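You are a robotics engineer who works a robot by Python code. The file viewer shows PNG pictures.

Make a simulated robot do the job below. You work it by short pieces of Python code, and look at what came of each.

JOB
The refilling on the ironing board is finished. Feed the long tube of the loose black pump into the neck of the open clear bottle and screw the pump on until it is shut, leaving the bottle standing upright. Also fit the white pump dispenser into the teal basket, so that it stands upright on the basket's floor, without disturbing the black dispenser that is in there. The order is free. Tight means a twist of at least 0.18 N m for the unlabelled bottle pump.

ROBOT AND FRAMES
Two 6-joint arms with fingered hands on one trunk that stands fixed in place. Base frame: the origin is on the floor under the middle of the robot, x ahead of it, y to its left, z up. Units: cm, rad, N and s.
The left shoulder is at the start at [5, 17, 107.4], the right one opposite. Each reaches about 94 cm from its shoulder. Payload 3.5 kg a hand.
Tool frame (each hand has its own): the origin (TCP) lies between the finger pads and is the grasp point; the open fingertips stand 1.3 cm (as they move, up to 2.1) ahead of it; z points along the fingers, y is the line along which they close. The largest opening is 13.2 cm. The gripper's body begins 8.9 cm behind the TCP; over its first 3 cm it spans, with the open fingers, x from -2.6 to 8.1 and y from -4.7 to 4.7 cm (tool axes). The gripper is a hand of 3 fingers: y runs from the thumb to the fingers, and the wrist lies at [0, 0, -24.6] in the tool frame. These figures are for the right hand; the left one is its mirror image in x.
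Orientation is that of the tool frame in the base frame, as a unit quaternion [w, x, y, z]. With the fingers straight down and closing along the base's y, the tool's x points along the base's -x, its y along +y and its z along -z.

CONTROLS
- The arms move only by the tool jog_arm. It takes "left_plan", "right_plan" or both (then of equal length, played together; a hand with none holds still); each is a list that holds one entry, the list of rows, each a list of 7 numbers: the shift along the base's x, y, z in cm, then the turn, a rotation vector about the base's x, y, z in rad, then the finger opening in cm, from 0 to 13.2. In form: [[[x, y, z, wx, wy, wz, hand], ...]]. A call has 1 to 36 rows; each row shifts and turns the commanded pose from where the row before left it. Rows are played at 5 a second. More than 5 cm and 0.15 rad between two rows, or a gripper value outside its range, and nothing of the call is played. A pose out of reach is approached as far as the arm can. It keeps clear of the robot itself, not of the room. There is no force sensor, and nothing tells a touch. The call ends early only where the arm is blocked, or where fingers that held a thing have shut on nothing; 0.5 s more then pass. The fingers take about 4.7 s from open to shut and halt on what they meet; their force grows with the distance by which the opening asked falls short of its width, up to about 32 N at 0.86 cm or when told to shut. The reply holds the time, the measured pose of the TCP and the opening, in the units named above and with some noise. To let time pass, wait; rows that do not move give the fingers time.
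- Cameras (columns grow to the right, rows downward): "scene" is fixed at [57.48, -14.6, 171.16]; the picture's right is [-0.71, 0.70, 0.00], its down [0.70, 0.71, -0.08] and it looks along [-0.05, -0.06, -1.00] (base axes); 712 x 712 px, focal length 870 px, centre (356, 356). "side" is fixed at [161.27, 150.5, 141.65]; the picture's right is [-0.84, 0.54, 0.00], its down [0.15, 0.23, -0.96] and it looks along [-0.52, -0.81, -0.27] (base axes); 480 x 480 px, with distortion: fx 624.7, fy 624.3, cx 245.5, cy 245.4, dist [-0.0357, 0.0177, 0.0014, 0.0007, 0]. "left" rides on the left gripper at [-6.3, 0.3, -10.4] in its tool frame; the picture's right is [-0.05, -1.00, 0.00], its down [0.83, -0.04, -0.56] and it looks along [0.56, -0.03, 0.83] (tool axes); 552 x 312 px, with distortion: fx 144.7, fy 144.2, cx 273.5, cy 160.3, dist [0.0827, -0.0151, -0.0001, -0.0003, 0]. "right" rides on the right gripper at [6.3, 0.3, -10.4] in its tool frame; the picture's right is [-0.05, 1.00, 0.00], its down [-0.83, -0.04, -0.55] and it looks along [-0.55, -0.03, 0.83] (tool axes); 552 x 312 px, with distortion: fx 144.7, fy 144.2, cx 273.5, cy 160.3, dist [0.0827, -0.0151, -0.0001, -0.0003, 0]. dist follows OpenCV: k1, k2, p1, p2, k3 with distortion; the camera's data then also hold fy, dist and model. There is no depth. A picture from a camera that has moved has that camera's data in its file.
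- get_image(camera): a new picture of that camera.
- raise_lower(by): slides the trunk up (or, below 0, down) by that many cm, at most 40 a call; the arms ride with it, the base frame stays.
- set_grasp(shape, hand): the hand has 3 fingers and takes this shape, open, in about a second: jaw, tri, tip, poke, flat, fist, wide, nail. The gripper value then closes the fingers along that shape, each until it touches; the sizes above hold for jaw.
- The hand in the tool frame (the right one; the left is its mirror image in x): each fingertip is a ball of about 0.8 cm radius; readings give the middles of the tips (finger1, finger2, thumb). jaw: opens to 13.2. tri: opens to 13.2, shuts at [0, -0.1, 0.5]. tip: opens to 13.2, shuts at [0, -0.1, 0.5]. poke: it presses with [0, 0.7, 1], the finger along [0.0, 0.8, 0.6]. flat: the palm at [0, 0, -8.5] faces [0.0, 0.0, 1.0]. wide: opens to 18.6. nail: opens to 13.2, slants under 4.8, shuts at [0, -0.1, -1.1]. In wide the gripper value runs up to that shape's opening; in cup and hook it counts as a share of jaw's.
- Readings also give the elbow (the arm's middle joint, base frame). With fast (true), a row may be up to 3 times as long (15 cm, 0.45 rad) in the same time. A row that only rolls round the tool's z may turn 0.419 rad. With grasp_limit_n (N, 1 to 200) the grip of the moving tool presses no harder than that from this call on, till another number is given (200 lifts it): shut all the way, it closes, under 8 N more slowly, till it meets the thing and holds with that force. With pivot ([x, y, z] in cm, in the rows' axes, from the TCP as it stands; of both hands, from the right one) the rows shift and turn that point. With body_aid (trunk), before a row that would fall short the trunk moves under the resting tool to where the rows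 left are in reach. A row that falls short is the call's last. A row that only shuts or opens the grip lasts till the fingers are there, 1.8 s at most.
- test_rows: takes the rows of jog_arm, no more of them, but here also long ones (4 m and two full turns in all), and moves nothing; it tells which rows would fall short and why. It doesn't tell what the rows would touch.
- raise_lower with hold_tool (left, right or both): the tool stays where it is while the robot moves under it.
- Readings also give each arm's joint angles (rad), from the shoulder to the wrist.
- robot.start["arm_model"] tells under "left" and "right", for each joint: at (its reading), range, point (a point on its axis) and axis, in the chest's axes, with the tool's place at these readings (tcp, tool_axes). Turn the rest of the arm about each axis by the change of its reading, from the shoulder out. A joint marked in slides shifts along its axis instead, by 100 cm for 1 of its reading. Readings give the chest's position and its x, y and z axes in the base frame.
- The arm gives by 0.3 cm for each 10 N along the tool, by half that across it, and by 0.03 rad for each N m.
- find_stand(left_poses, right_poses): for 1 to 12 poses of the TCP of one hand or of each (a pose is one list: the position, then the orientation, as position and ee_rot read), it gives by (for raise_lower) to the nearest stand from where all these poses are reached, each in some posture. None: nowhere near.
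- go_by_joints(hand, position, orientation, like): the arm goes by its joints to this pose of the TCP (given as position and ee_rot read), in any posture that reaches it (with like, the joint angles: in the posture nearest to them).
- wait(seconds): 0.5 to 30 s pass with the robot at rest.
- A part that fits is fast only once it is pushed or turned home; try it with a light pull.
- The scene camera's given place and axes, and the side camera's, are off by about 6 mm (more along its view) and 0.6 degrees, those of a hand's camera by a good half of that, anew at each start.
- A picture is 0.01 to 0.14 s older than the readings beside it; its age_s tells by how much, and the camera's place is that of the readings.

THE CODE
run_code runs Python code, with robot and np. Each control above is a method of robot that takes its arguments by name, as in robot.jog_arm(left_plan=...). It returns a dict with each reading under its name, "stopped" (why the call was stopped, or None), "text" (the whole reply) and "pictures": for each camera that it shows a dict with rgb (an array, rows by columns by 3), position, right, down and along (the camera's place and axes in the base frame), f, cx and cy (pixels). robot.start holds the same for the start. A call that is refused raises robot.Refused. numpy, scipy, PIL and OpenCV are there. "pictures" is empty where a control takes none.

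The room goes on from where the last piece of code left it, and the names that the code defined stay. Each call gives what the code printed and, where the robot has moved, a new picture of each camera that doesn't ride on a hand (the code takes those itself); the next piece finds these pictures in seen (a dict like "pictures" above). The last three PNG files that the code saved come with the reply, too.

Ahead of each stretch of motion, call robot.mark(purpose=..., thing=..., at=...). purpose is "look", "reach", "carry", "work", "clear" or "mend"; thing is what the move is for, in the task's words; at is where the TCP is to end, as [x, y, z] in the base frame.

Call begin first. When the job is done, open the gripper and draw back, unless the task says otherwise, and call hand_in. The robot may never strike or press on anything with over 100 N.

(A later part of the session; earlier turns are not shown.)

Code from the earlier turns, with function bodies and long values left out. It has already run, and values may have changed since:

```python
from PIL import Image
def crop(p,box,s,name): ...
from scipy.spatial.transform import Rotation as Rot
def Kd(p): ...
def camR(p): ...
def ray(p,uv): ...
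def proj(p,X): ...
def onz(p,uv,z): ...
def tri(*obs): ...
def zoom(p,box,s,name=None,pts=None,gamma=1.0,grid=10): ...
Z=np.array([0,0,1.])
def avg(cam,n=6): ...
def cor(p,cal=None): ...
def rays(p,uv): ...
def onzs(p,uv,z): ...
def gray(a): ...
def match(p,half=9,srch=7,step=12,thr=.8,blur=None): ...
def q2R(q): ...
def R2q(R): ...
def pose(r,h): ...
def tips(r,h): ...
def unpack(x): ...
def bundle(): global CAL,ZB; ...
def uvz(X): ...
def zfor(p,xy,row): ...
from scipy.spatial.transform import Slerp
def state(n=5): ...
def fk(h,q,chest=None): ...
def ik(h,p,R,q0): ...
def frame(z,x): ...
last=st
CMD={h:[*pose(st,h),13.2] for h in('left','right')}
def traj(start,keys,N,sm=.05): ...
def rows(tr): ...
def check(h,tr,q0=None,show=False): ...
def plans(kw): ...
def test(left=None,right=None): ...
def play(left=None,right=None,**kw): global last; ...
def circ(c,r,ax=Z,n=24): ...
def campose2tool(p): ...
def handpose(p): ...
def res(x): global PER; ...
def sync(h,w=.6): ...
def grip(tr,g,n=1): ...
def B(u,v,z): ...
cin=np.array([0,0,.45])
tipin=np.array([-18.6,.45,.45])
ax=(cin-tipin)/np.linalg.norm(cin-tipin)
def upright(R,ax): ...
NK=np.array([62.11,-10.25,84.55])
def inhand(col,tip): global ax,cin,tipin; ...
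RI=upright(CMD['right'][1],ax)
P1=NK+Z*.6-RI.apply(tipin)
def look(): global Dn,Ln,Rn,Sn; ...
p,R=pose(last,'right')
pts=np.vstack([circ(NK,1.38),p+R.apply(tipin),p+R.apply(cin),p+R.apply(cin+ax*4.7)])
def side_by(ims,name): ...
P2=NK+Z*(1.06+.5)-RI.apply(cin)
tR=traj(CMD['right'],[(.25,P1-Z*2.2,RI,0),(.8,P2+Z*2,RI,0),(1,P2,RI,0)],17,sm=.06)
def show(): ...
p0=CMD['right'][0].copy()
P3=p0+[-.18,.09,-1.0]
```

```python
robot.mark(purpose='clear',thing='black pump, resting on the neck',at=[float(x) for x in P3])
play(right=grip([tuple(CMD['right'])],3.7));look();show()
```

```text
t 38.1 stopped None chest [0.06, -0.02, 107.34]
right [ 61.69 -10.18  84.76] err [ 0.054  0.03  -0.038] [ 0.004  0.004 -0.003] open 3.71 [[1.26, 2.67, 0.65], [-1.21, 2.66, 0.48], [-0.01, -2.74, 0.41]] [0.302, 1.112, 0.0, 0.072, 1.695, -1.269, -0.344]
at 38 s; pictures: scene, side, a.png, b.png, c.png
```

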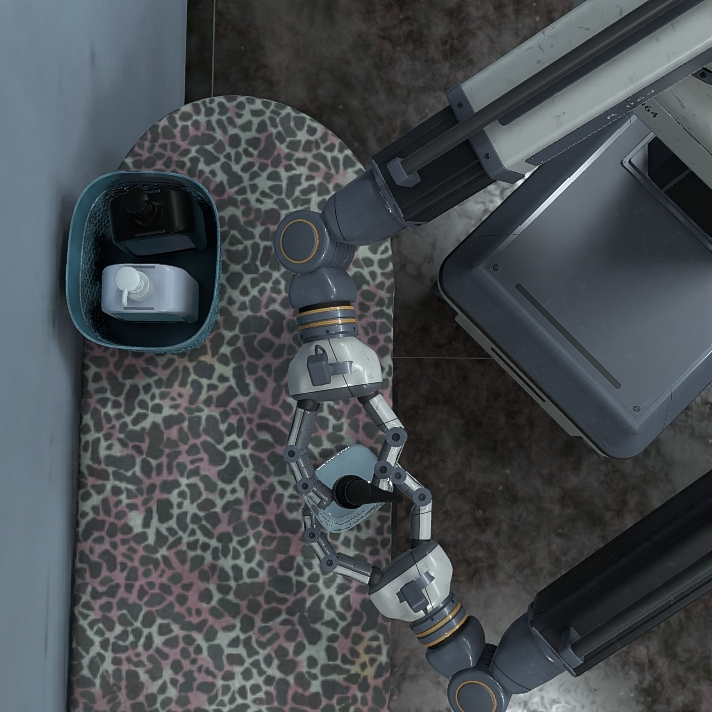

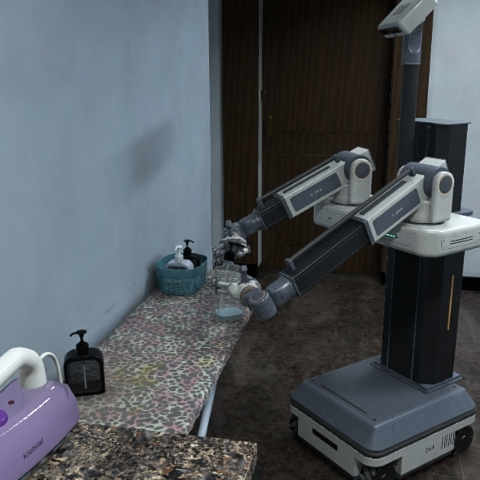

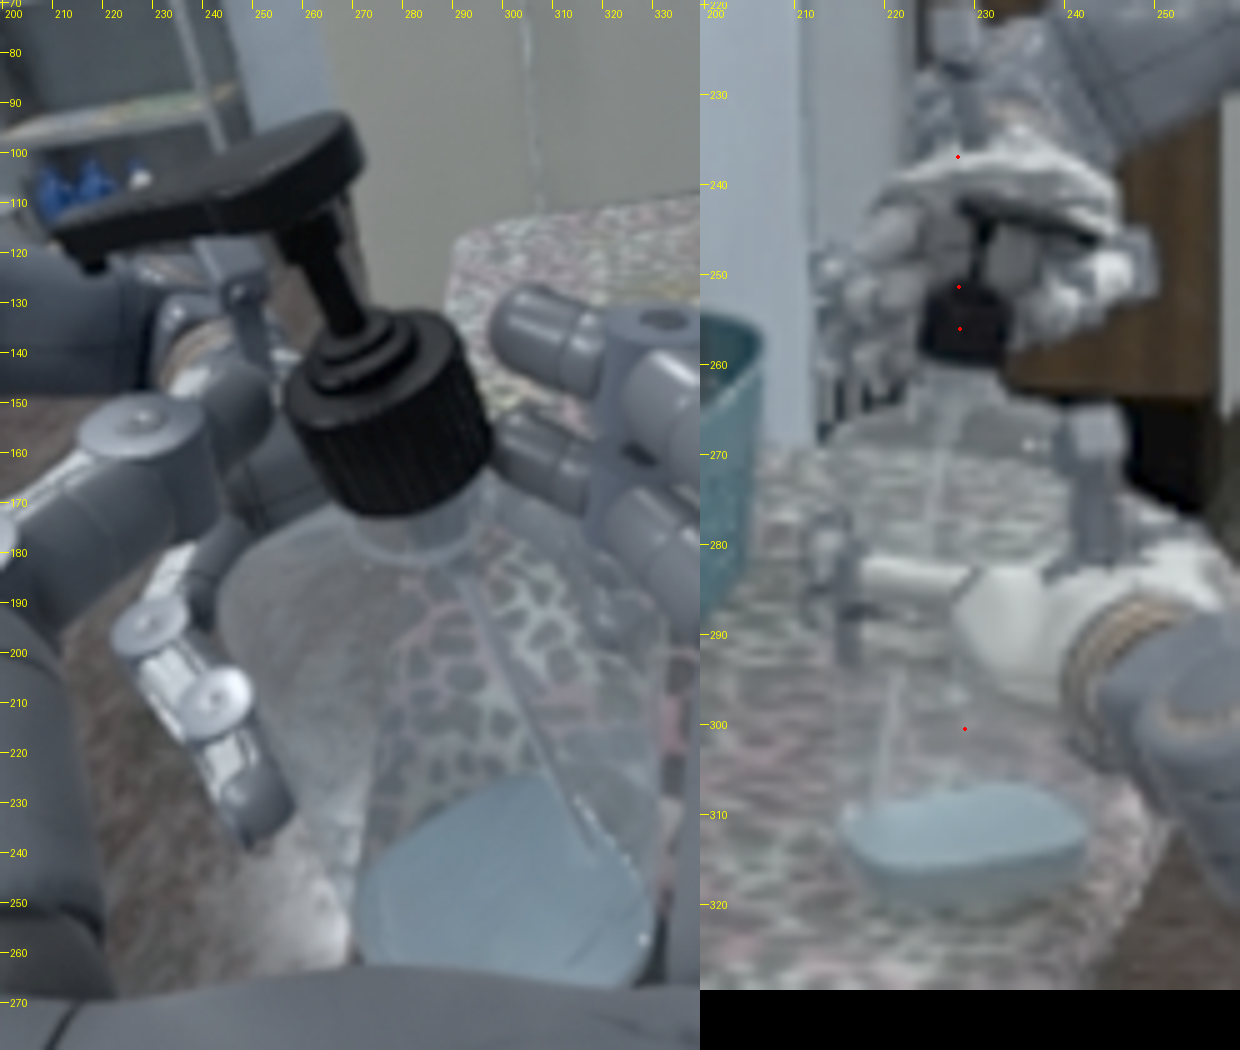

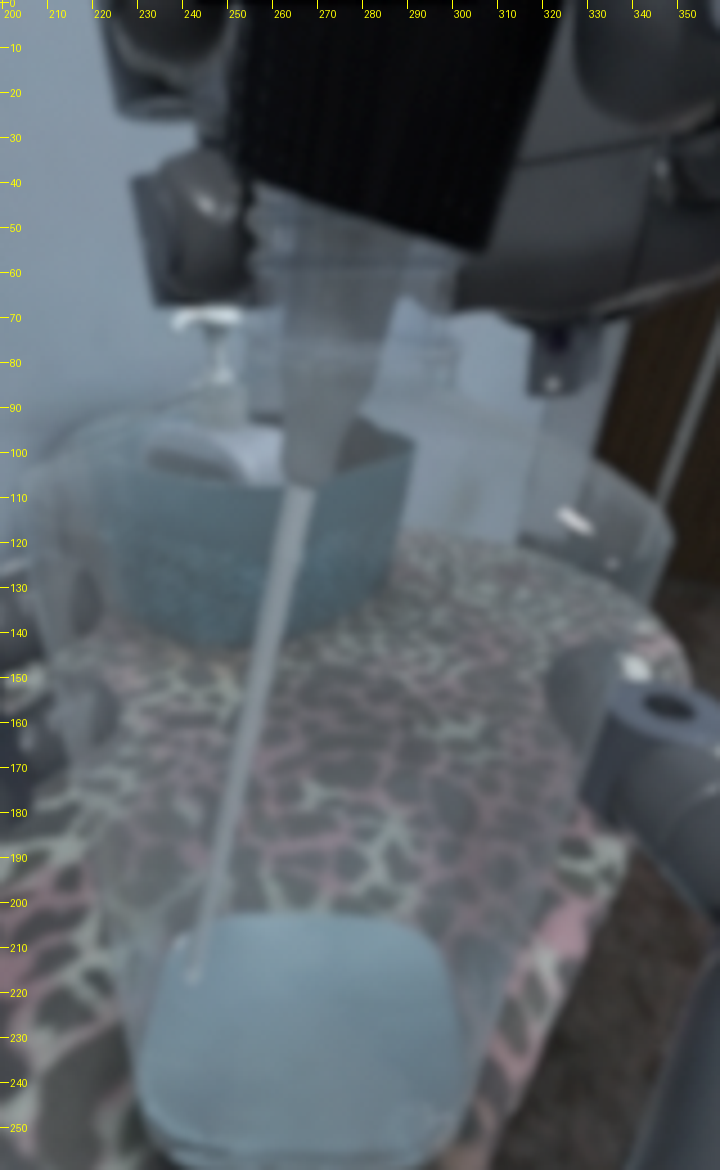

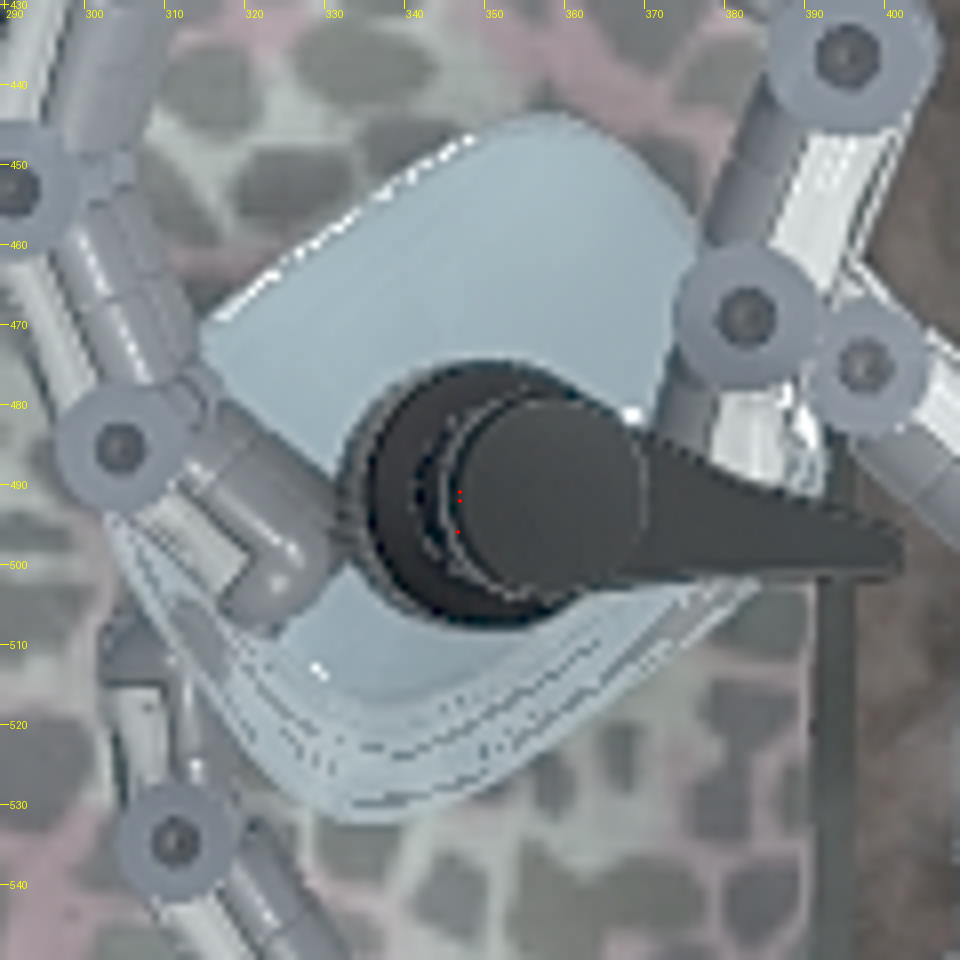

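```python
s,d,l,r_=cor(Sn),cor(Dn),cor(Ln),cor(Rn)
hd=tri((s,(358,492)),(d,(231.6,242.2)));print('head',hd)
co=tri((s,(349.8,491.3)),(d,(229,255.3)),(r_,(276.5,153)));print('collar',co)
print('cone',tri((l,(266.5,107.5)),(r_,(291,181))))
tp=tri((l,(242.3,217.5)),(r_,(319,243)));print('tip',tp)
A=hd[0]-tp[0];print(np.linalg.norm(A));A/=np.linalg.norm(A);print(A,np.degrees(np.arccos(A[2])),hd[0]-A*4.7)
print('nozzle',tri((s,(402,498.5)),(d,(244.5,246))))
print(last['text'])
```

```text
head (array([61.194, -9.686, 89.095]), [0.0, 0.0])
collar (array([ 61.803, -10.161,  84.59 ]), [0.18, 0.21, 0.26])
cone (array([ 62.683, -10.335,  80.378]), [0.1, 0.1])
tip (array([ 65.199, -11.669,  65.859]), [0.14, 0.14])
23.66207085431862
[-0.169  0.084  0.982] 10.885109057314605 [ 61.99 -10.08  84.48]
nozzle (array([58.639, -6.254, 88.25 ]), [0.03, 0.03])
t: 38.1
left_position: [62.31, -9.76, 76.93]
left_ee_rot: [0.456, 0.541, 0.459, -0.538]
left_gripper_width: 7.85
left_shape: jaw
left_fingertips: [[-1.23, 4.7, 0.48], [1.09, 4.7, 0.49], [-0.04, -5.12, 0.38]]
left_joint angles: [-0.04, 1.114, 0.0, 0.264, 1.511, -1.677, -0.461]
left_elbow: [57.4, 15.05, 81.47]
right_position: [61.69, -10.18, 84.76]
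right_ee_rot: [-0.357, 0.658, 0.283, 0.599]
right_gripper_width: 3.71
right_shape: jaw
right_fingertips: [[1.26, 2.67, 0.65], [-1.21, 2.66, 0.48], [-0.01, -2.74, 0.41]]
right_joint angles: [0.302, 1.112, 0.0, 0.072, 1.695, -1.269, -0.344]
right_elbow: [38.51, -27.14, 90.16]
right joints allow a turn about the tool's z of: [3.316, -2.618]
trunk travel left (down, up): [-55.9, 15.1]
chest position: [0.06, -0.02, 107.34]
chest axes: [[1.0, 0.0, -0.0011], [0.0, 1.0, 0.0002], [0.0011, -0.0002, 1.0]]
at 38 s; pictures: none, as the robot has not moved
```

```python
from scipy.spatial import cKDTree
CC=np.array([61.96,-10.1,84.5]);A=np.array([-.167,.087,.982]);A/=np.linalg.norm(A)
def dirn(deg): return np.array([np.cos(np.radians(deg)),np.sin(np.radians(deg)),0])
def pumppts(c,A,ang,collar=True):
    n=dirn(ang);n-=A*(n@A);n/=np.linalg.norm(n);b=np.cross(A,n)
    P=[circ(c+A*k,1.2,A) for k in(4.1,4.7)]+([circ(c+A*k,1.56,A) for k in(-1.06,-.5,0,.5,1.06)] if collar else [])
    P+=[[c+A*k+n*r+b*sg*(.95-.15*r) for r in np.linspace(1,4.25,10) for k in(4,4.7) for sg in(-1,1)],[c+A*3.8+n*4]]
    return np.vstack(P)
def skel(g):
    k=4.9+.22*(g-2.44);ty=g/2+.85;S=[]
    for x,sg,dy in((1.2,1,max(ty+1.8-.17*(g-2.44),ty)),(-1.2,1,max(ty+1.8-.17*(g-2.44),ty)),(0,-1,ty+max(.95-.1*(g-2.44),0))):
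        J=np.array([[x,sg*2.9,-9.3,1.1],[x,sg*k,-4.4,1.1],[x,sg*dy,-1.3,.95],[x,sg*ty,.5,.85]])
        for a,b in zip(J,J[1:]): S+=list(np.linspace(a,b,6))
    S+=[[0,y,-11.3,2.8] for y in(-2,0,2)]+[[6.6,0,-10.8,1.9],[0,0,-17,3.4],[0,0,-24.6,5]]
    return np.array(S)
def clear(tr,P):
    T=cKDTree(P);return np.array([(T.query(p+R.apply(skel(g)[:,:3]))[0]-skel(g)[:,3]).min() for p,R,g in tr]).round(1)
def clearL(tr):
    pl,Rl=pose(last,'left');s=skel(7.9)*[-1,1,1,1];Q=pl+Rl.apply(s[:,:3])
    return np.array([(np.linalg.norm((p+R.apply(skel(g)[:,:3]))[:,None]-Q,axis=2)-skel(g)[:,3:]-s[:,3]).min() for p,R,g in tr]).round(1)
sync('right',.6)
p0,R0_,g0=CMD['right'];RT=frame(-A,dirn(273))
z0=R0_.apply([0,0,1]);w=np.cross(z0,-A);sw=w/np.linalg.norm(w)*np.arccos(z0@-A)
roll=((Rot.from_rotvec(sw)*R0_).inv()*RT).as_rotvec()[2];roll-=2*np.pi*(roll>0);print(np.linalg.norm(sw),roll)
def RS(a,b): return Rot.from_rotvec(sw*a)*R0_*Rot.from_rotvec([0,0,roll*b])
Ppre=CC+A*4.0
keys=[(.1,p0-z0*3.3+Z*.8,RS(.16,.03),5.5),(.25,p0-z0*5+Z*4.5,RS(.4,.2),5.5),(.42,p0-z0*3.8+Z*8,RS(.62,.4),5.5),(.62,CC+A*8.3-z0*1.2,RS(.85,.64),5.5),(.82,CC+A*7.3,RS(1,.88),5.5),(1,Ppre,RT,5.5)]
tR=traj(CMD['right'],keys,35,sm=.025)
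check('right',tR);print(clear(tR,pumppts(CC,A,126.7)));print(clearL(tR));test(right=tR)
```

```text
1.5169132299666288 -4.1211525977534595
right step 1.07 0.17 
 min [-0.182  1.11   0.     0.003 -0.116 -1.574 -3.011] 
 max [ 0.345  1.749  0.     0.113  1.694 -1.156 -0.296] 
 end [-0.177  1.669  0.     0.113 -0.116 -1.518 -3.011] dq 0.14
[-0.  -0.  -0.1  0.3  1.3  2.1  2.5  2.7  2.7  2.8  2.9  3.1  3.3  3.7
  4.   4.3  4.3  4.   3.7  3.5  3.1  2.8  2.5  2.3  2.2  1.9  1.7  1.3
  0.9  0.5  0.3  0.4  0.7  0.9  1.   1. ]
[ 4.2  4.2  4.4  4.9  5.8  6.8  7.2  7.6  8.1  8.7  9.3  9.9 10.5 11.2
 12.  12.7 12.3 11.7 11.2 10.8 10.3  9.7  9.3  9.1  9.   8.9  9.   9.1
  9.1  9.1  9.1  9.1  9.1  8.7  8.6  8.6]
every row is in reach
right fingertips at the last pose, as now bent (base frame): [[58.7, -11.1, 87.5], [58.6, -8.7, 87.4], [64.0, -9.6, 88.5]]
at 38 s; pictures: scene, side
```

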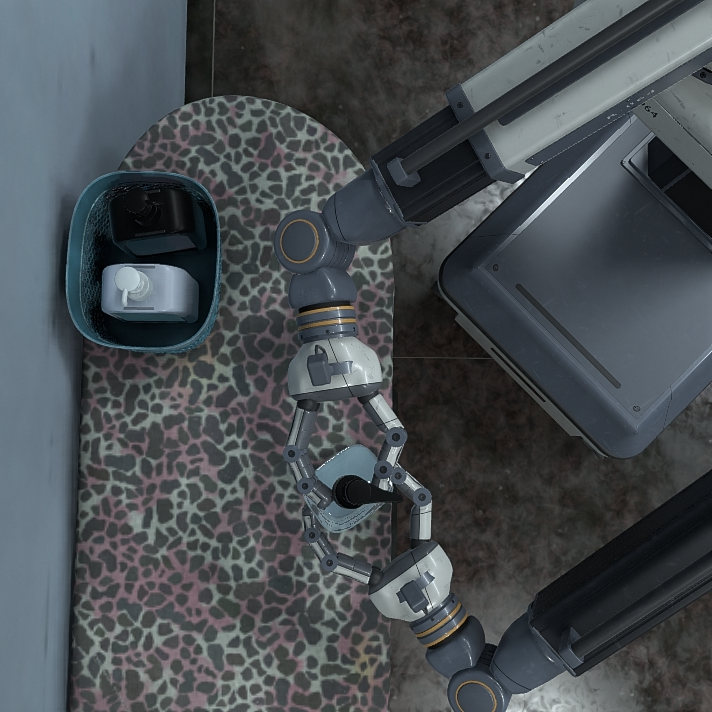

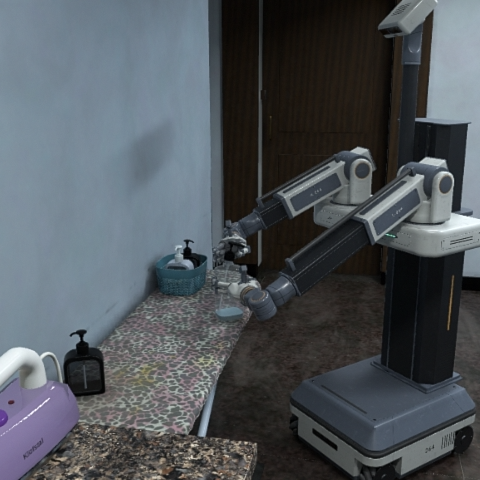

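```python
RT=frame(-A,dirn(268));roll=((Rot.from_rotvec(sw)*R0_).inv()*RT).as_rotvec()[2];roll-=2*np.pi*(roll>0)
Ppre=CC+A*6.8
keys=[(.11,p0-z0*3+Z*.8,RS(.25,.035),5.5),(.26,p0-z0*4.3+Z*4,RS(.49,.18),5.5),(.43,p0-z0*3.6+Z*7.3,RS(.68,.37),5.5),(.63,CC+A*8.3-z0*1.5,RS(.84,.6),5.5),(.85,CC+A*7.9,RS(.96,.85),5.5),(1,Ppre,RT,5.5)]
tR=traj(CMD['right'],keys,36,sm=.02)
check('right',tR);cl=clear(tR,pumppts(CC,A,126.7));print(cl)
print(clear(traj(tR[-1],[(1,CC+A*.65,RT,5.5)],10),pumppts(CC,A,126.7)))
assert np.linalg.norm(np.array(rows(tR))[:,3:6],axis=1).max()<.15 and cl[4:].min()>.6
robot.mark(purpose='reach',thing='collar of the black pump, from above',at=[float(x) for x in CC+A*.65])
play(right=tR);look()
zoom(Rn,(190,50,360,220),6,'a.png',gamma=.6,pts=proj(cor(Rn),pumppts(CC,A,126.7)[[*range(24,72),*range(144,208)]]))
side_by([zoom(Ln,(200,0,360,260),4,gamma=.9),zoom(Dn,(200,200,270,320),8,gamma=.6)],'b.png')
```

```text
right step 0.85 0.156 
 min [-0.183  1.11  -0.     0.006 -0.116 -1.571 -2.925] 
 max [ 0.318  1.75  -0.     0.112  1.694 -1.117 -0.174] 
 end [-0.183  1.721 -0.     0.112 -0.116 -1.571 -2.925] dq 0.14
[-0.  -0.  -0.   0.4  1.2  1.7  2.2  2.5  2.4  2.3  2.2  2.2  2.3  2.5
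  2.8  3.2  3.4  3.5  3.4  3.3  3.2  3.1  3.   2.8  2.6  2.5  2.4  2.3
  2.2  2.   1.8  1.5  1.4  1.3  1.4  1.4  1.4]
[1.4 1.3 0.9 0.7 0.7 0.9 1.3 1.3 1.2 1.2 1.2]
Traceback (most recent call last):
  File "code26", line 8, in <module>
    assert np.linalg.norm(np.array(rows(tR))[:,3:6],axis=1).max()<.15 and cl[4:].min()>.6
           ^^^^^^^^^^^^^^^^^^^^^^^^^^^^^^^^^^^^^^^^^^^^^^^^^^^^^^^^^^^^^^^^^^^^^^^^^^^^^^
AssertionError
at 38 s; pictures: none, as the robot has not moved
```

```python
ts=np.array([0]+[k[0] for k in keys]);Rs=[R0_]+[k[2] for k in keys]
an=np.array([(b*a.inv()).magnitude() for a,b in zip(Rs,Rs[1:])]);an[0]*=1.05;ts=np.cumsum(an)/an.sum();ts[-1]=1
keys=[(tt,*k[1:]) for tt,k in zip(ts,keys)]
tR=traj(CMD['right'],keys,36,sm=.02)
check('right',tR);cl=clear(tR,pumppts(CC,A,126.7));print(cl)
assert np.linalg.norm(np.array(rows(tR))[:,3:6],axis=1).max()<.15 and cl[4:].min()>.6
robot.mark(purpose='reach',thing='collar of the black pump, from above',at=[float(x) for x in CC+A*.65])
play(right=tR);look()
zoom(Rn,(190,50,360,220),6,'a.png',gamma=.6,pts=proj(cor(Rn),pumppts(CC,A,126.7)[[*range(24,72),*range(144,208)]]))
side_by([zoom(Ln,(200,0,360,260),4,gamma=.9),zoom(Dn,(200,200,270,320),8,gamma=.6)],'b.png')
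```

```text
right step 0.98 0.147 
 min [-0.183  1.11  -0.     0.006 -0.116 -1.571 -2.925] 
 max [ 0.318  1.75  -0.     0.112  1.694 -1.119 -0.176] 
 end [-0.183  1.721 -0.     0.112 -0.116 -1.571 -2.925] dq 0.14
[-0.  -0.  -0.   0.6  1.4  2.   2.4  2.5  2.3  2.2  2.2  2.2  2.3  2.6
  2.9  3.2  3.4  3.5  3.4  3.3  3.2  3.1  3.   2.9  2.7  2.5  2.4  2.3
  2.3  2.1  1.9  1.6  1.4  1.3  1.4  1.4  1.4]
t 45.8 stopped None chest [0.07, 0.0, 107.34]
right [60.91 -9.62 91.22] err [ 0.086 -0.112  0.042] [-0.001 -0.    -0.004] open 5.46 [[1.16, 3.62, 0.57], [-1.19, 3.51, 0.51], [0.04, -3.61, 0.38]] [-0.185, 1.724, 0.0, 0.112, -0.117, -1.573, -2.92]
at 46 s; pictures: scene, side, a.png, b.png
```

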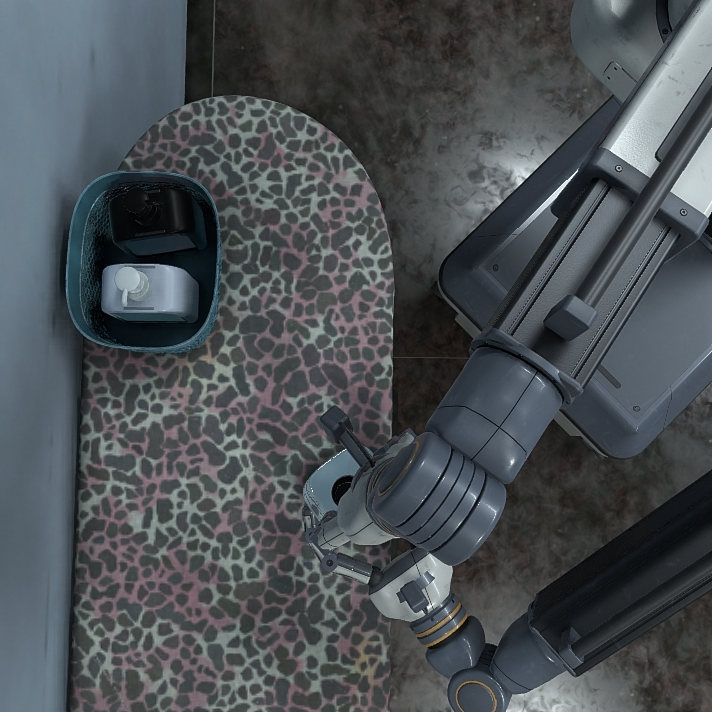

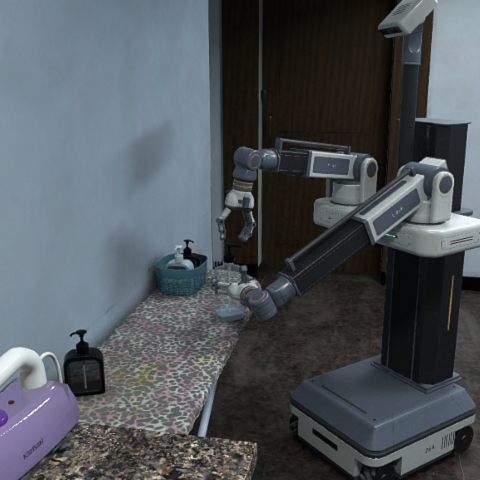

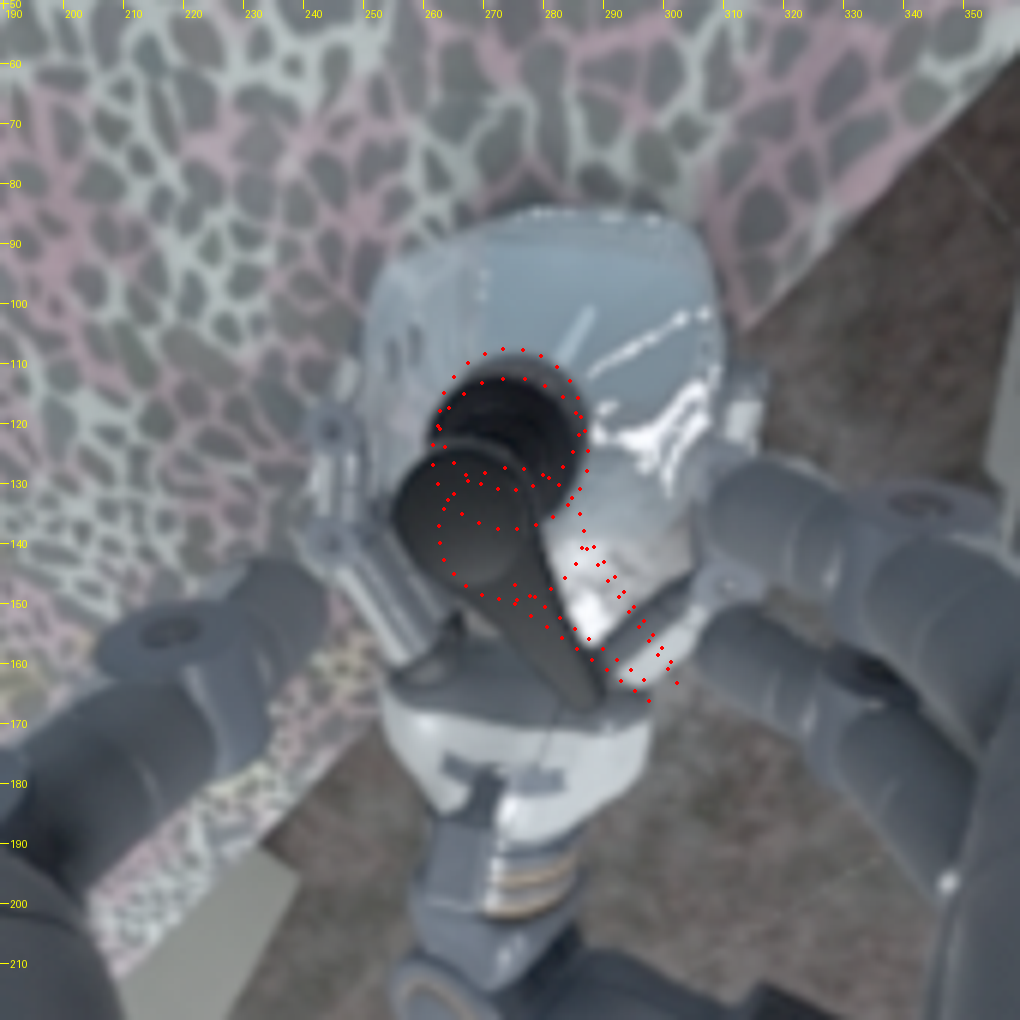

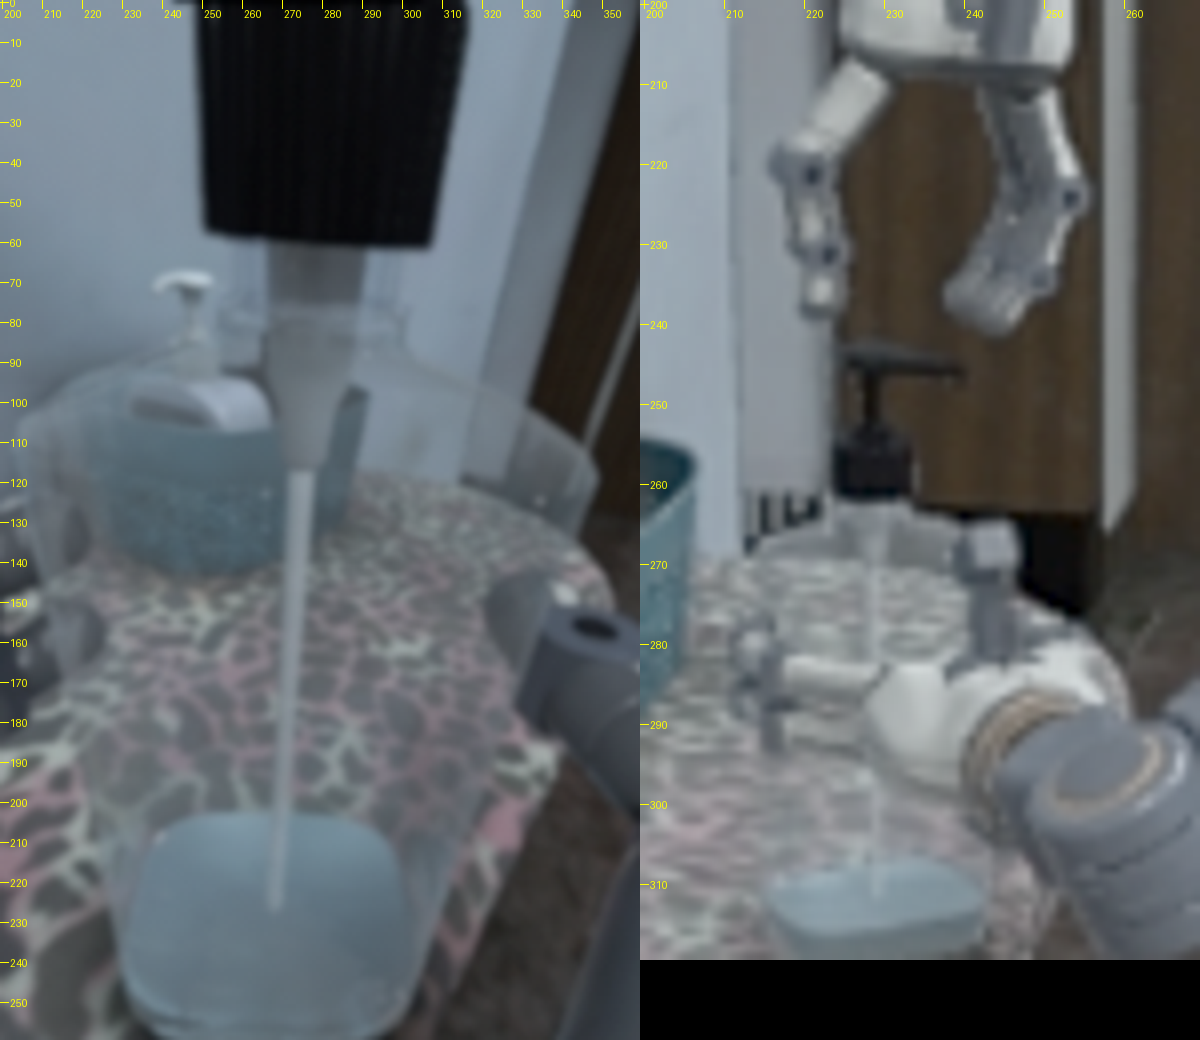

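```python
s,d,l,r_=cor(Sn),cor(Dn),cor(Ln),cor(Rn);Lseat=Ln
print('head',tri((r_,(266.5,135.5)),(d,(228.2,243.3))))
print('tip',tri((l,(268.3,227)),(r_,(287.5,101))))
print('collar',tri((l,(280,33)),(r_,(273.5,121.5)),(d,(228.5,257.3))))
print('bottom',zfor(l,NK,59.8),'flange',zfor(l,NK,76),zfor(l,NK,80))
nz=onz(r_,(288,166.5),88.8)-NK;print(nz,np.degrees(np.arctan2(nz[1],nz[0])))
CC=np.array([62.11,-10.25,84.1])
zoom(Rn,(230,90,320,180),10,'a.png',gamma=.5,pts=proj(r_,pumppts(CC,Z,121)[[*range(24,72),*range(144,208)]]))
def bottomrow(p):
    g=gray(p['rgb'])[40:95,270:288].mean(1);lo=g[:8].mean();i=np.argmax(np.diff(g));w=np.diff(g)[i-2:i+3];return 40+.5+(w*np.arange(i-2,i+3)).sum()/w.sum()
print(bottomrow(Ln))
```

```text
head (array([ 62.136, -10.024,  88.804]), [0.1, 0.1])
tip (array([ 62.107, -10.101,  65.64 ]), [0.03, 0.03])
collar (array([ 62.144, -10.17 ,  84.212]), [0.05, 0.03, 0.05])
bottom 83.12 flange 82.32 82.1
[-2.09   3.953  4.25 ] 117.85846522677289
60.64313134170074
at 46 s; pictures: a.png
```

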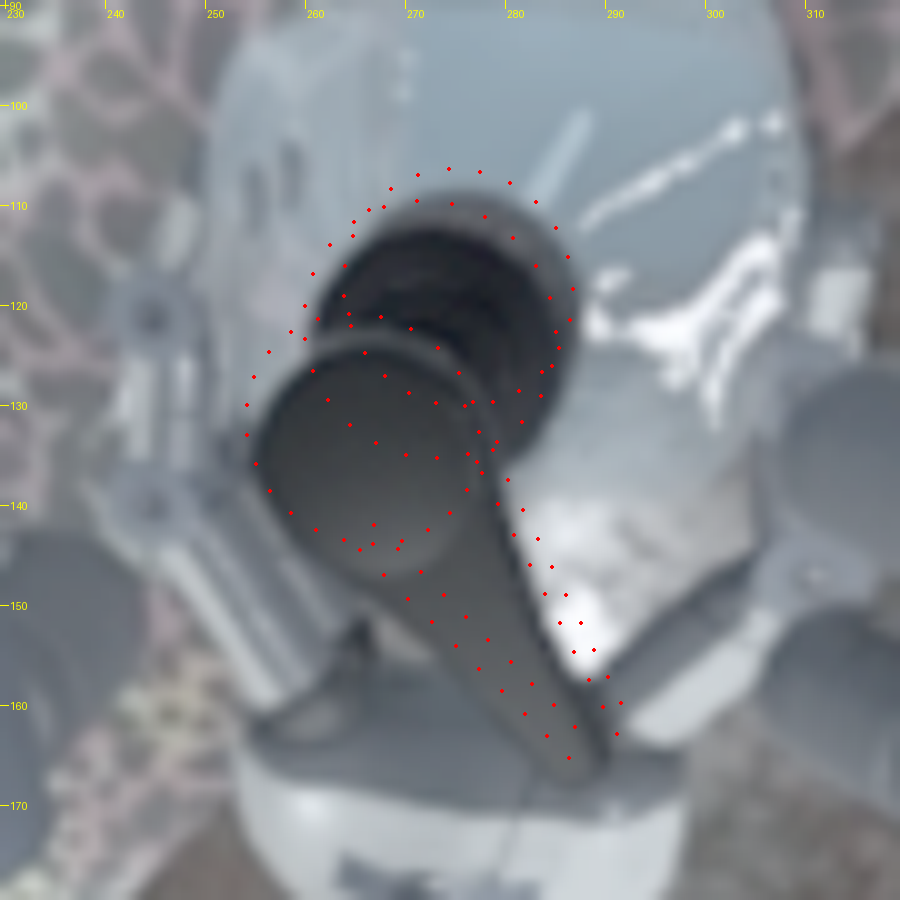

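```python
sync('right',.9)
CC=np.array([62.12,-10.14,84.18]);RT=frame(-Z,dirn(266));PG=CC+Z*.6
tR=traj(CMD['right'],[(.35,CC+Z*5.3+[-.3,.1,0],Slerp([0,1],Rot.concatenate([CMD['right'][1],RT]))(.6),5.5),(.75,CC+Z*2.2,RT,5),(1,PG,RT,4.2)],8,sm=.08)
check('right',tR);cl=clear(tR,pumppts(CC,Z,119));print(cl)
robot.mark(purpose='reach',thing='collar of the black pump, from above',at=[float(x) for x in PG])
tR=grip(tR,0)
play([tuple(CMD['left'])]*len(tR),tR,grasp_limit_n=20);look()
def show2():
    side_by([zoom(Rn,(180,60,380,260),4,gamma=.6,grid=20),zoom(Ln,(190,0,370,270),3,gamma=.9,grid=20)],'a.png')
    side_by([zoom(Sn,(280,420,460,600),4,gamma=.7,grid=20),zoom(Dn,(195,210,270,330),6,gamma=.6)],'b.png')
    print('bottom row',bottomrow(Ln),zfor(cor(Lseat),NK,bottomrow(Ln)))
    print([x for x in last['text'].split('\n') if 'allow' in x or x.startswith('left_')])
show2()
```

```text
right step 1.35 0.055 
 min [-0.181  1.605 -0.     0.113 -0.117 -1.631 -2.953] 
 max [-0.118  1.721  0.     0.156 -0.    -1.572 -2.924] 
 end [-0.118  1.605  0.     0.156 -0.    -1.606 -2.953] dq 0.03
[1.9 1.8 1.4 1.2 1.1 1.3 0.8 0.6 0.5]
t 49.2 stopped None chest [0.13, 0.12, 107.23]
left [62.31 -9.75 76.92] err [ 0.032  0.036 -0.08 ] [ 0.008  0.001 -0.011] open 7.82 [[-1.23, 4.7, 0.48], [1.09, 4.7, 0.49], [-0.03, -4.93, 0.37]] [-0.04, 1.114, 0.0, 0.264, 1.511, -1.677, -0.461]
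right [62.02 -9.94 84.78] err [-0.1  0.2 -0. ] [ 0.004 -0.002 -0.002] open 2.55 [[1.25, 1.96, 0.52], [-1.2, 1.66, 0.49], [-0.04, -2.23, 0.45]] [-0.122, 1.609, 0.0, 0.154, 0.003, -1.606, -2.948]
bottom row 59.75929280714591 83.12
['left_position: [62.31, -9.75, 76.92]', 'left_ee_rot: [0.454, 0.541, 0.459, -0.538]', 'left_gripper_width: 7.82', 'left_shape: jaw', 'left_fingertips: [[-1.23, 4.7, 0.48], [1.09, 4.7, 0.49], [-0.03, -4.93, 0.37]]', 'left_joint angles: [-0.04, 1.114, 0.0, 0.264, 1.511, -1.677, -0.461]', 'left_elbow: [57.4, 15.05, 81.47]', "left joints allow a turn about the tool's z of: [2.443, -3.316]", "right joints allow a turn about the tool's z of: [5.934, 0.0]"]
at 49 s; pictures: scene, side, a.png, b.png
```

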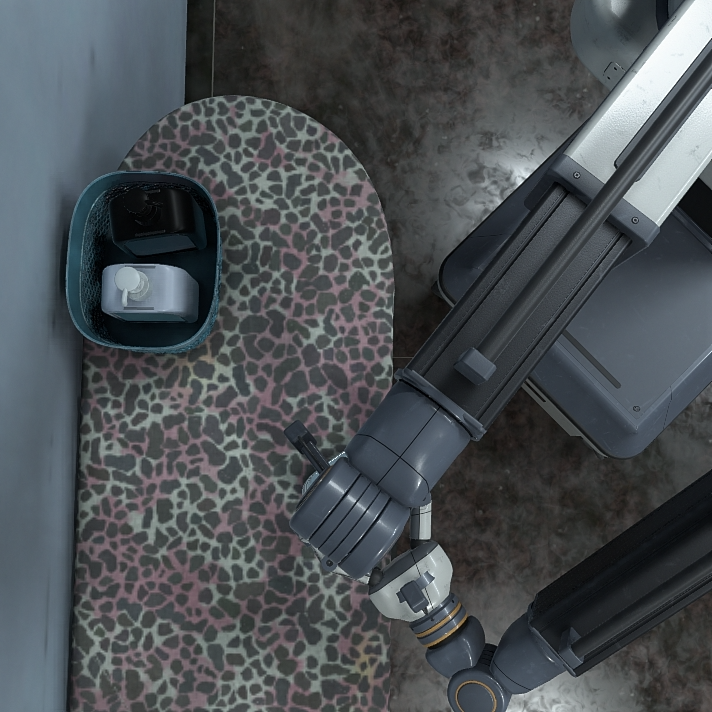

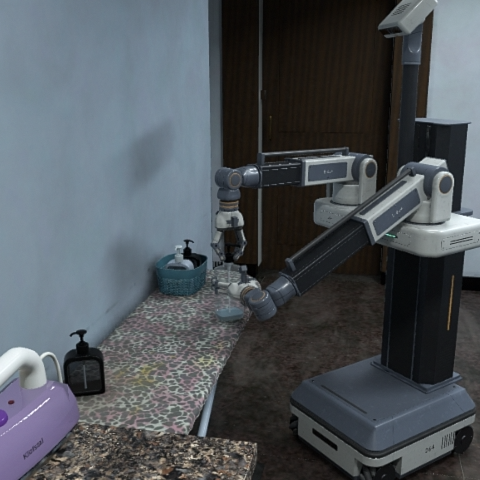

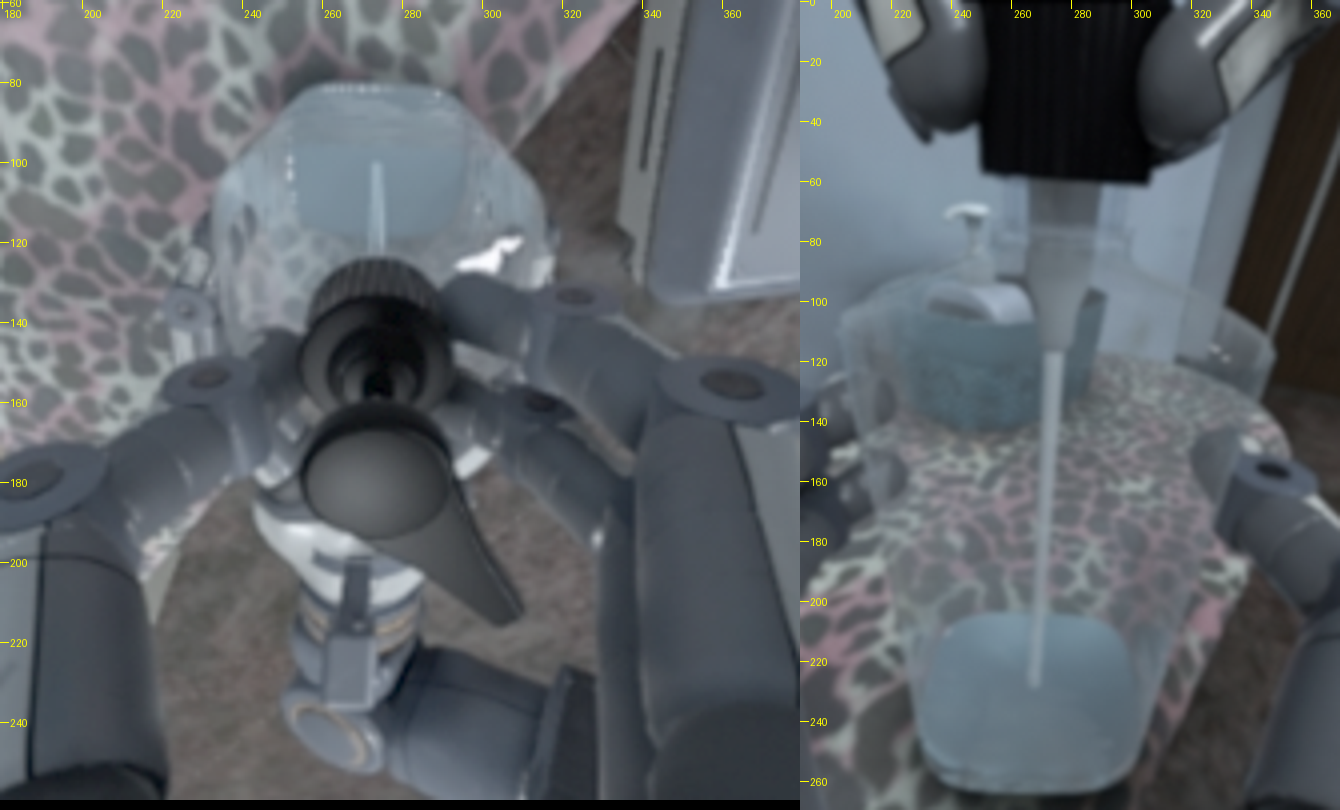

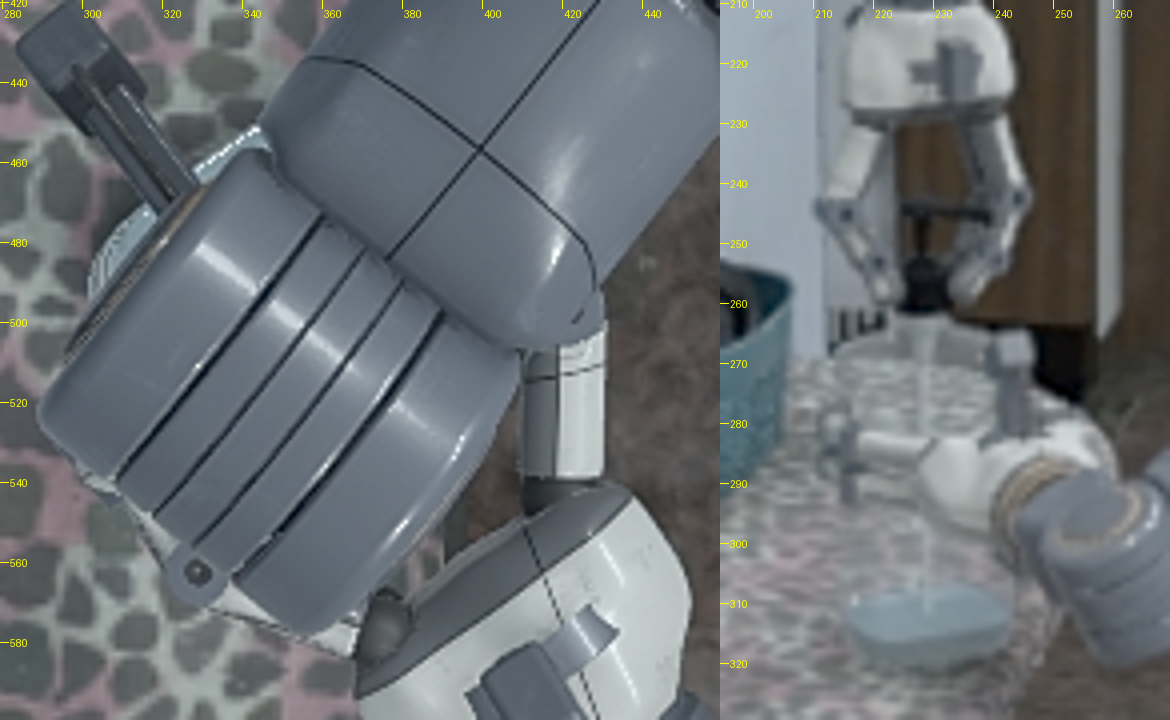

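```python
def screw(ang,off,n,pitch=.42,dz=0,g=0):
    p,R,_=CMD['right'];c=p+R.apply(off);tr=[tuple(CMD['right'])]
    w=np.ones(n);w[0]=w[-1]=.5 if n>3 else 1;f=np.cumsum(w)/w.sum()
    for i,k in enumerate(f):
        R2=Rot.from_rotvec(-Z*ang*k)*R;tr.append((c-Z*(pitch*ang*k/2/np.pi+dz*min(1,(i+1)/2))-R2.apply(off),R2,g))
    return tr
off=np.array([.2,-.08,.5]);Rg=Rn
robot.mark(purpose='work',thing='screw the black pump onto the clear bottle',at=[float(x) for x in PG-Z*.5])
try: play(right=screw(2.9,off,13,dz=.12))
except robot.Refused as e:
    print(e);play(right=screw(2.9,off,21,dz=.12))
look();show2()
```

```text
t 52.4 stopped None chest [0.12, 0.12, 107.23]
right [ 62.22 -10.37  84.48] err [-0.079  0.158  0.014] [-0.001 -0.004 -0.   ] open 2.53 [[1.12, 1.87, 0.46], [-1.31, 1.49, 0.54], [0.01, -2.29, 0.31]] [-0.115, 1.604, 0.0, 0.155, -0.002, -1.602, -0.054]
bottom row 64.52863576539954 82.9
['left_position: [62.31, -9.81, 76.88]', 'left_ee_rot: [0.456, 0.54, 0.459, -0.537]', 'left_gripper_width: 7.82', 'left_shape: jaw', 'left_fingertips: [[-1.23, 4.7, 0.48], [1.09, 4.7, 0.49], [-0.03, -4.93, 0.37]]', 'left_joint angles: [-0.04, 1.114, 0.0, 0.264, 1.51, -1.679, -0.463]', 'left_elbow: [57.18, 14.93, 81.33]', "right joints allow a turn about the tool's z of: [2.967, -2.793]"]
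at 52 s; pictures: scene, side, a.png, b.png
```

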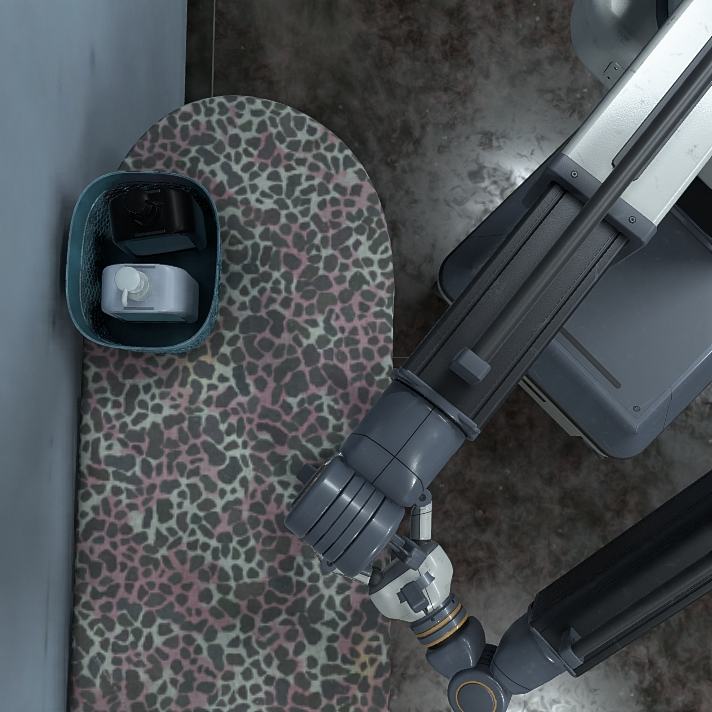

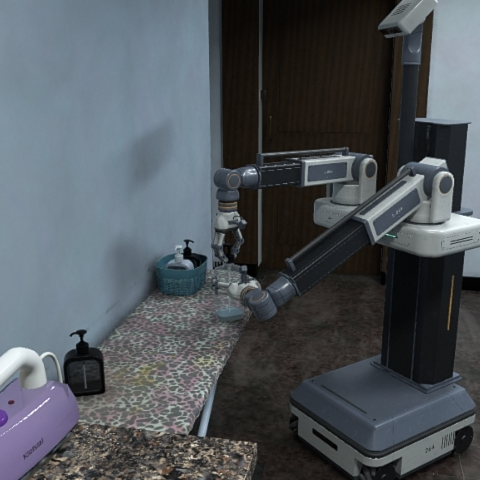

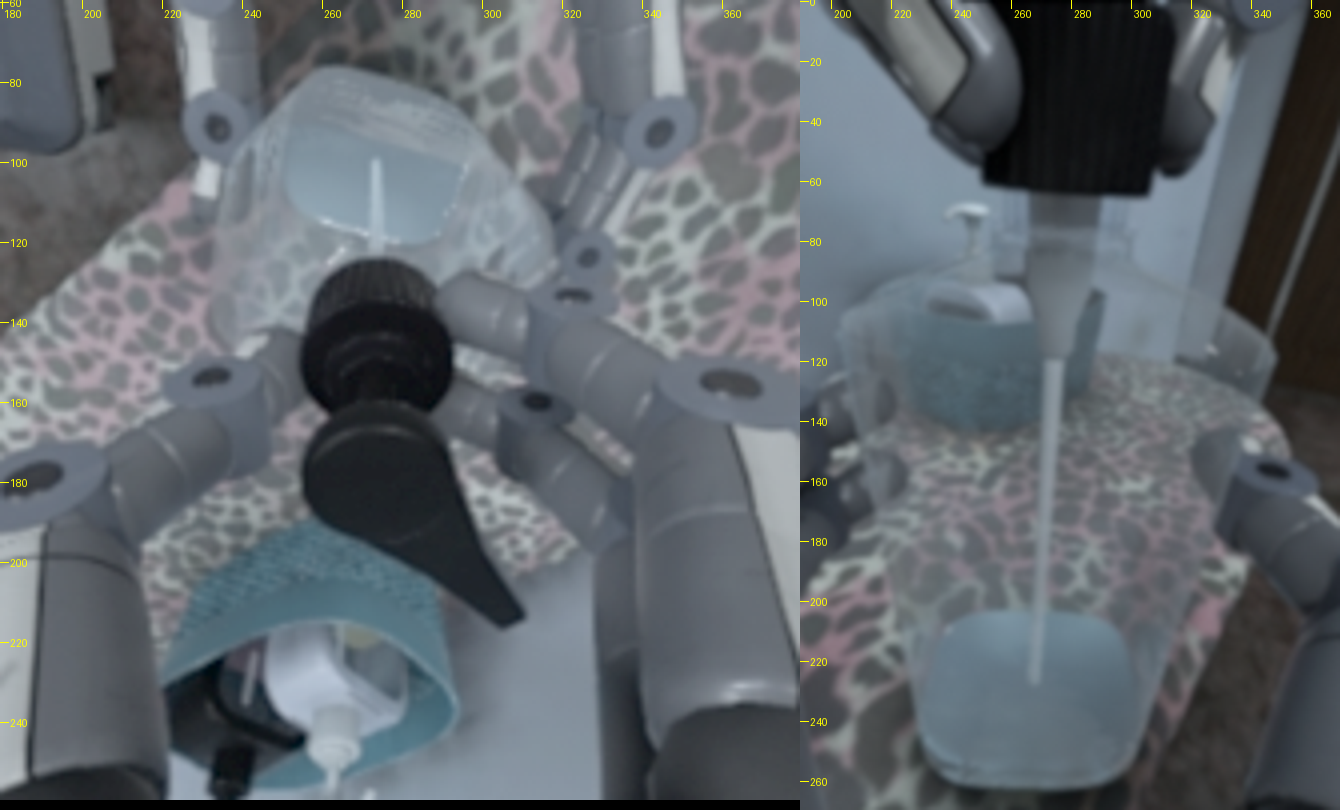

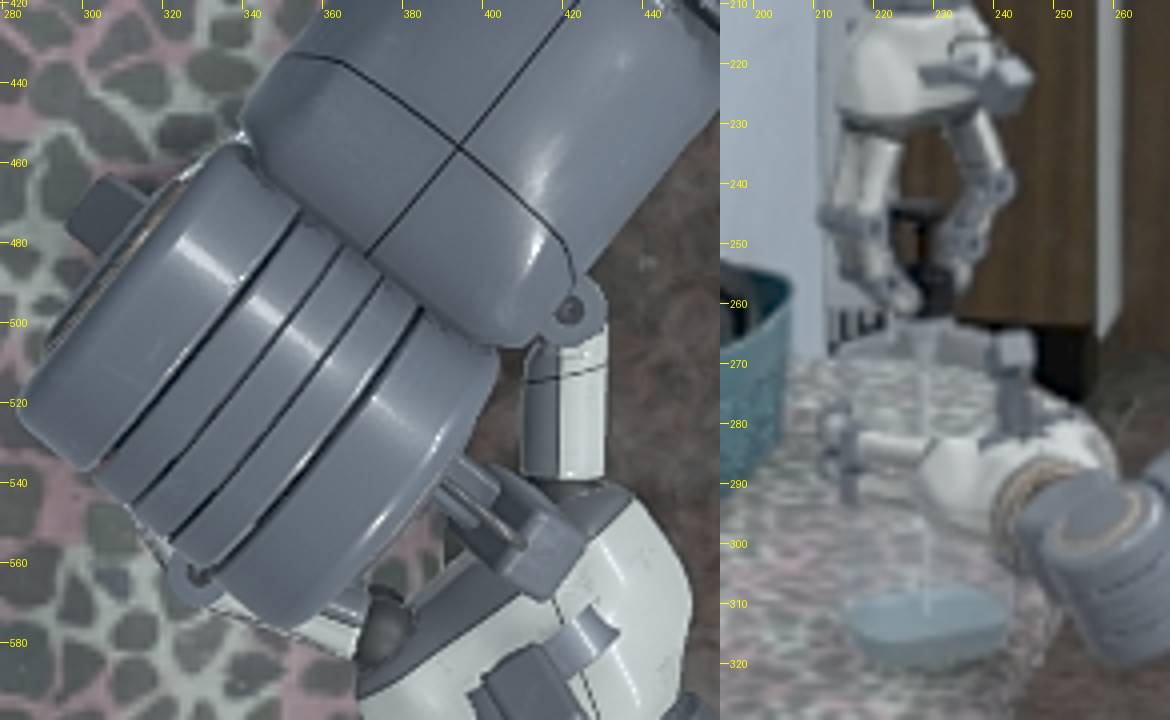

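```python
play(right=screw(2.93,off,13));look();show2()
```

```text
t 55.5 stopped None chest [0.1, 0.12, 107.23]
right [61.96 -9.99 84.47] err [-0.077  0.2    0.2  ] [ 0.003 -0.002 -0.001] open 2.53 [[1.12, 1.87, 0.46], [-1.31, 1.49, 0.54], [0.01, -2.29, 0.31]] [-0.12, 1.602, 0.0, 0.152, 0.005, -1.599, 2.88]
bottom row 67.63896918196232 82.76
['left_position: [62.37, -9.85, 76.93]', 'left_ee_rot: [0.456, 0.541, 0.459, -0.538]', 'left_gripper_width: 7.82', 'left_shape: jaw', 'left_fingertips: [[-1.26, 4.8, 0.43], [1.09, 4.7, 0.49], [-0.03, -4.93, 0.37]]', 'left_joint angles: [-0.042, 1.114, 0.0, 0.264, 1.511, -1.677, -0.461]', 'left_elbow: [56.81, 14.81, 81.7]', "right joints allow a turn about the tool's z of: [0.0, -5.76]"]
at 55 s; pictures: scene, side, a.png, b.png
```

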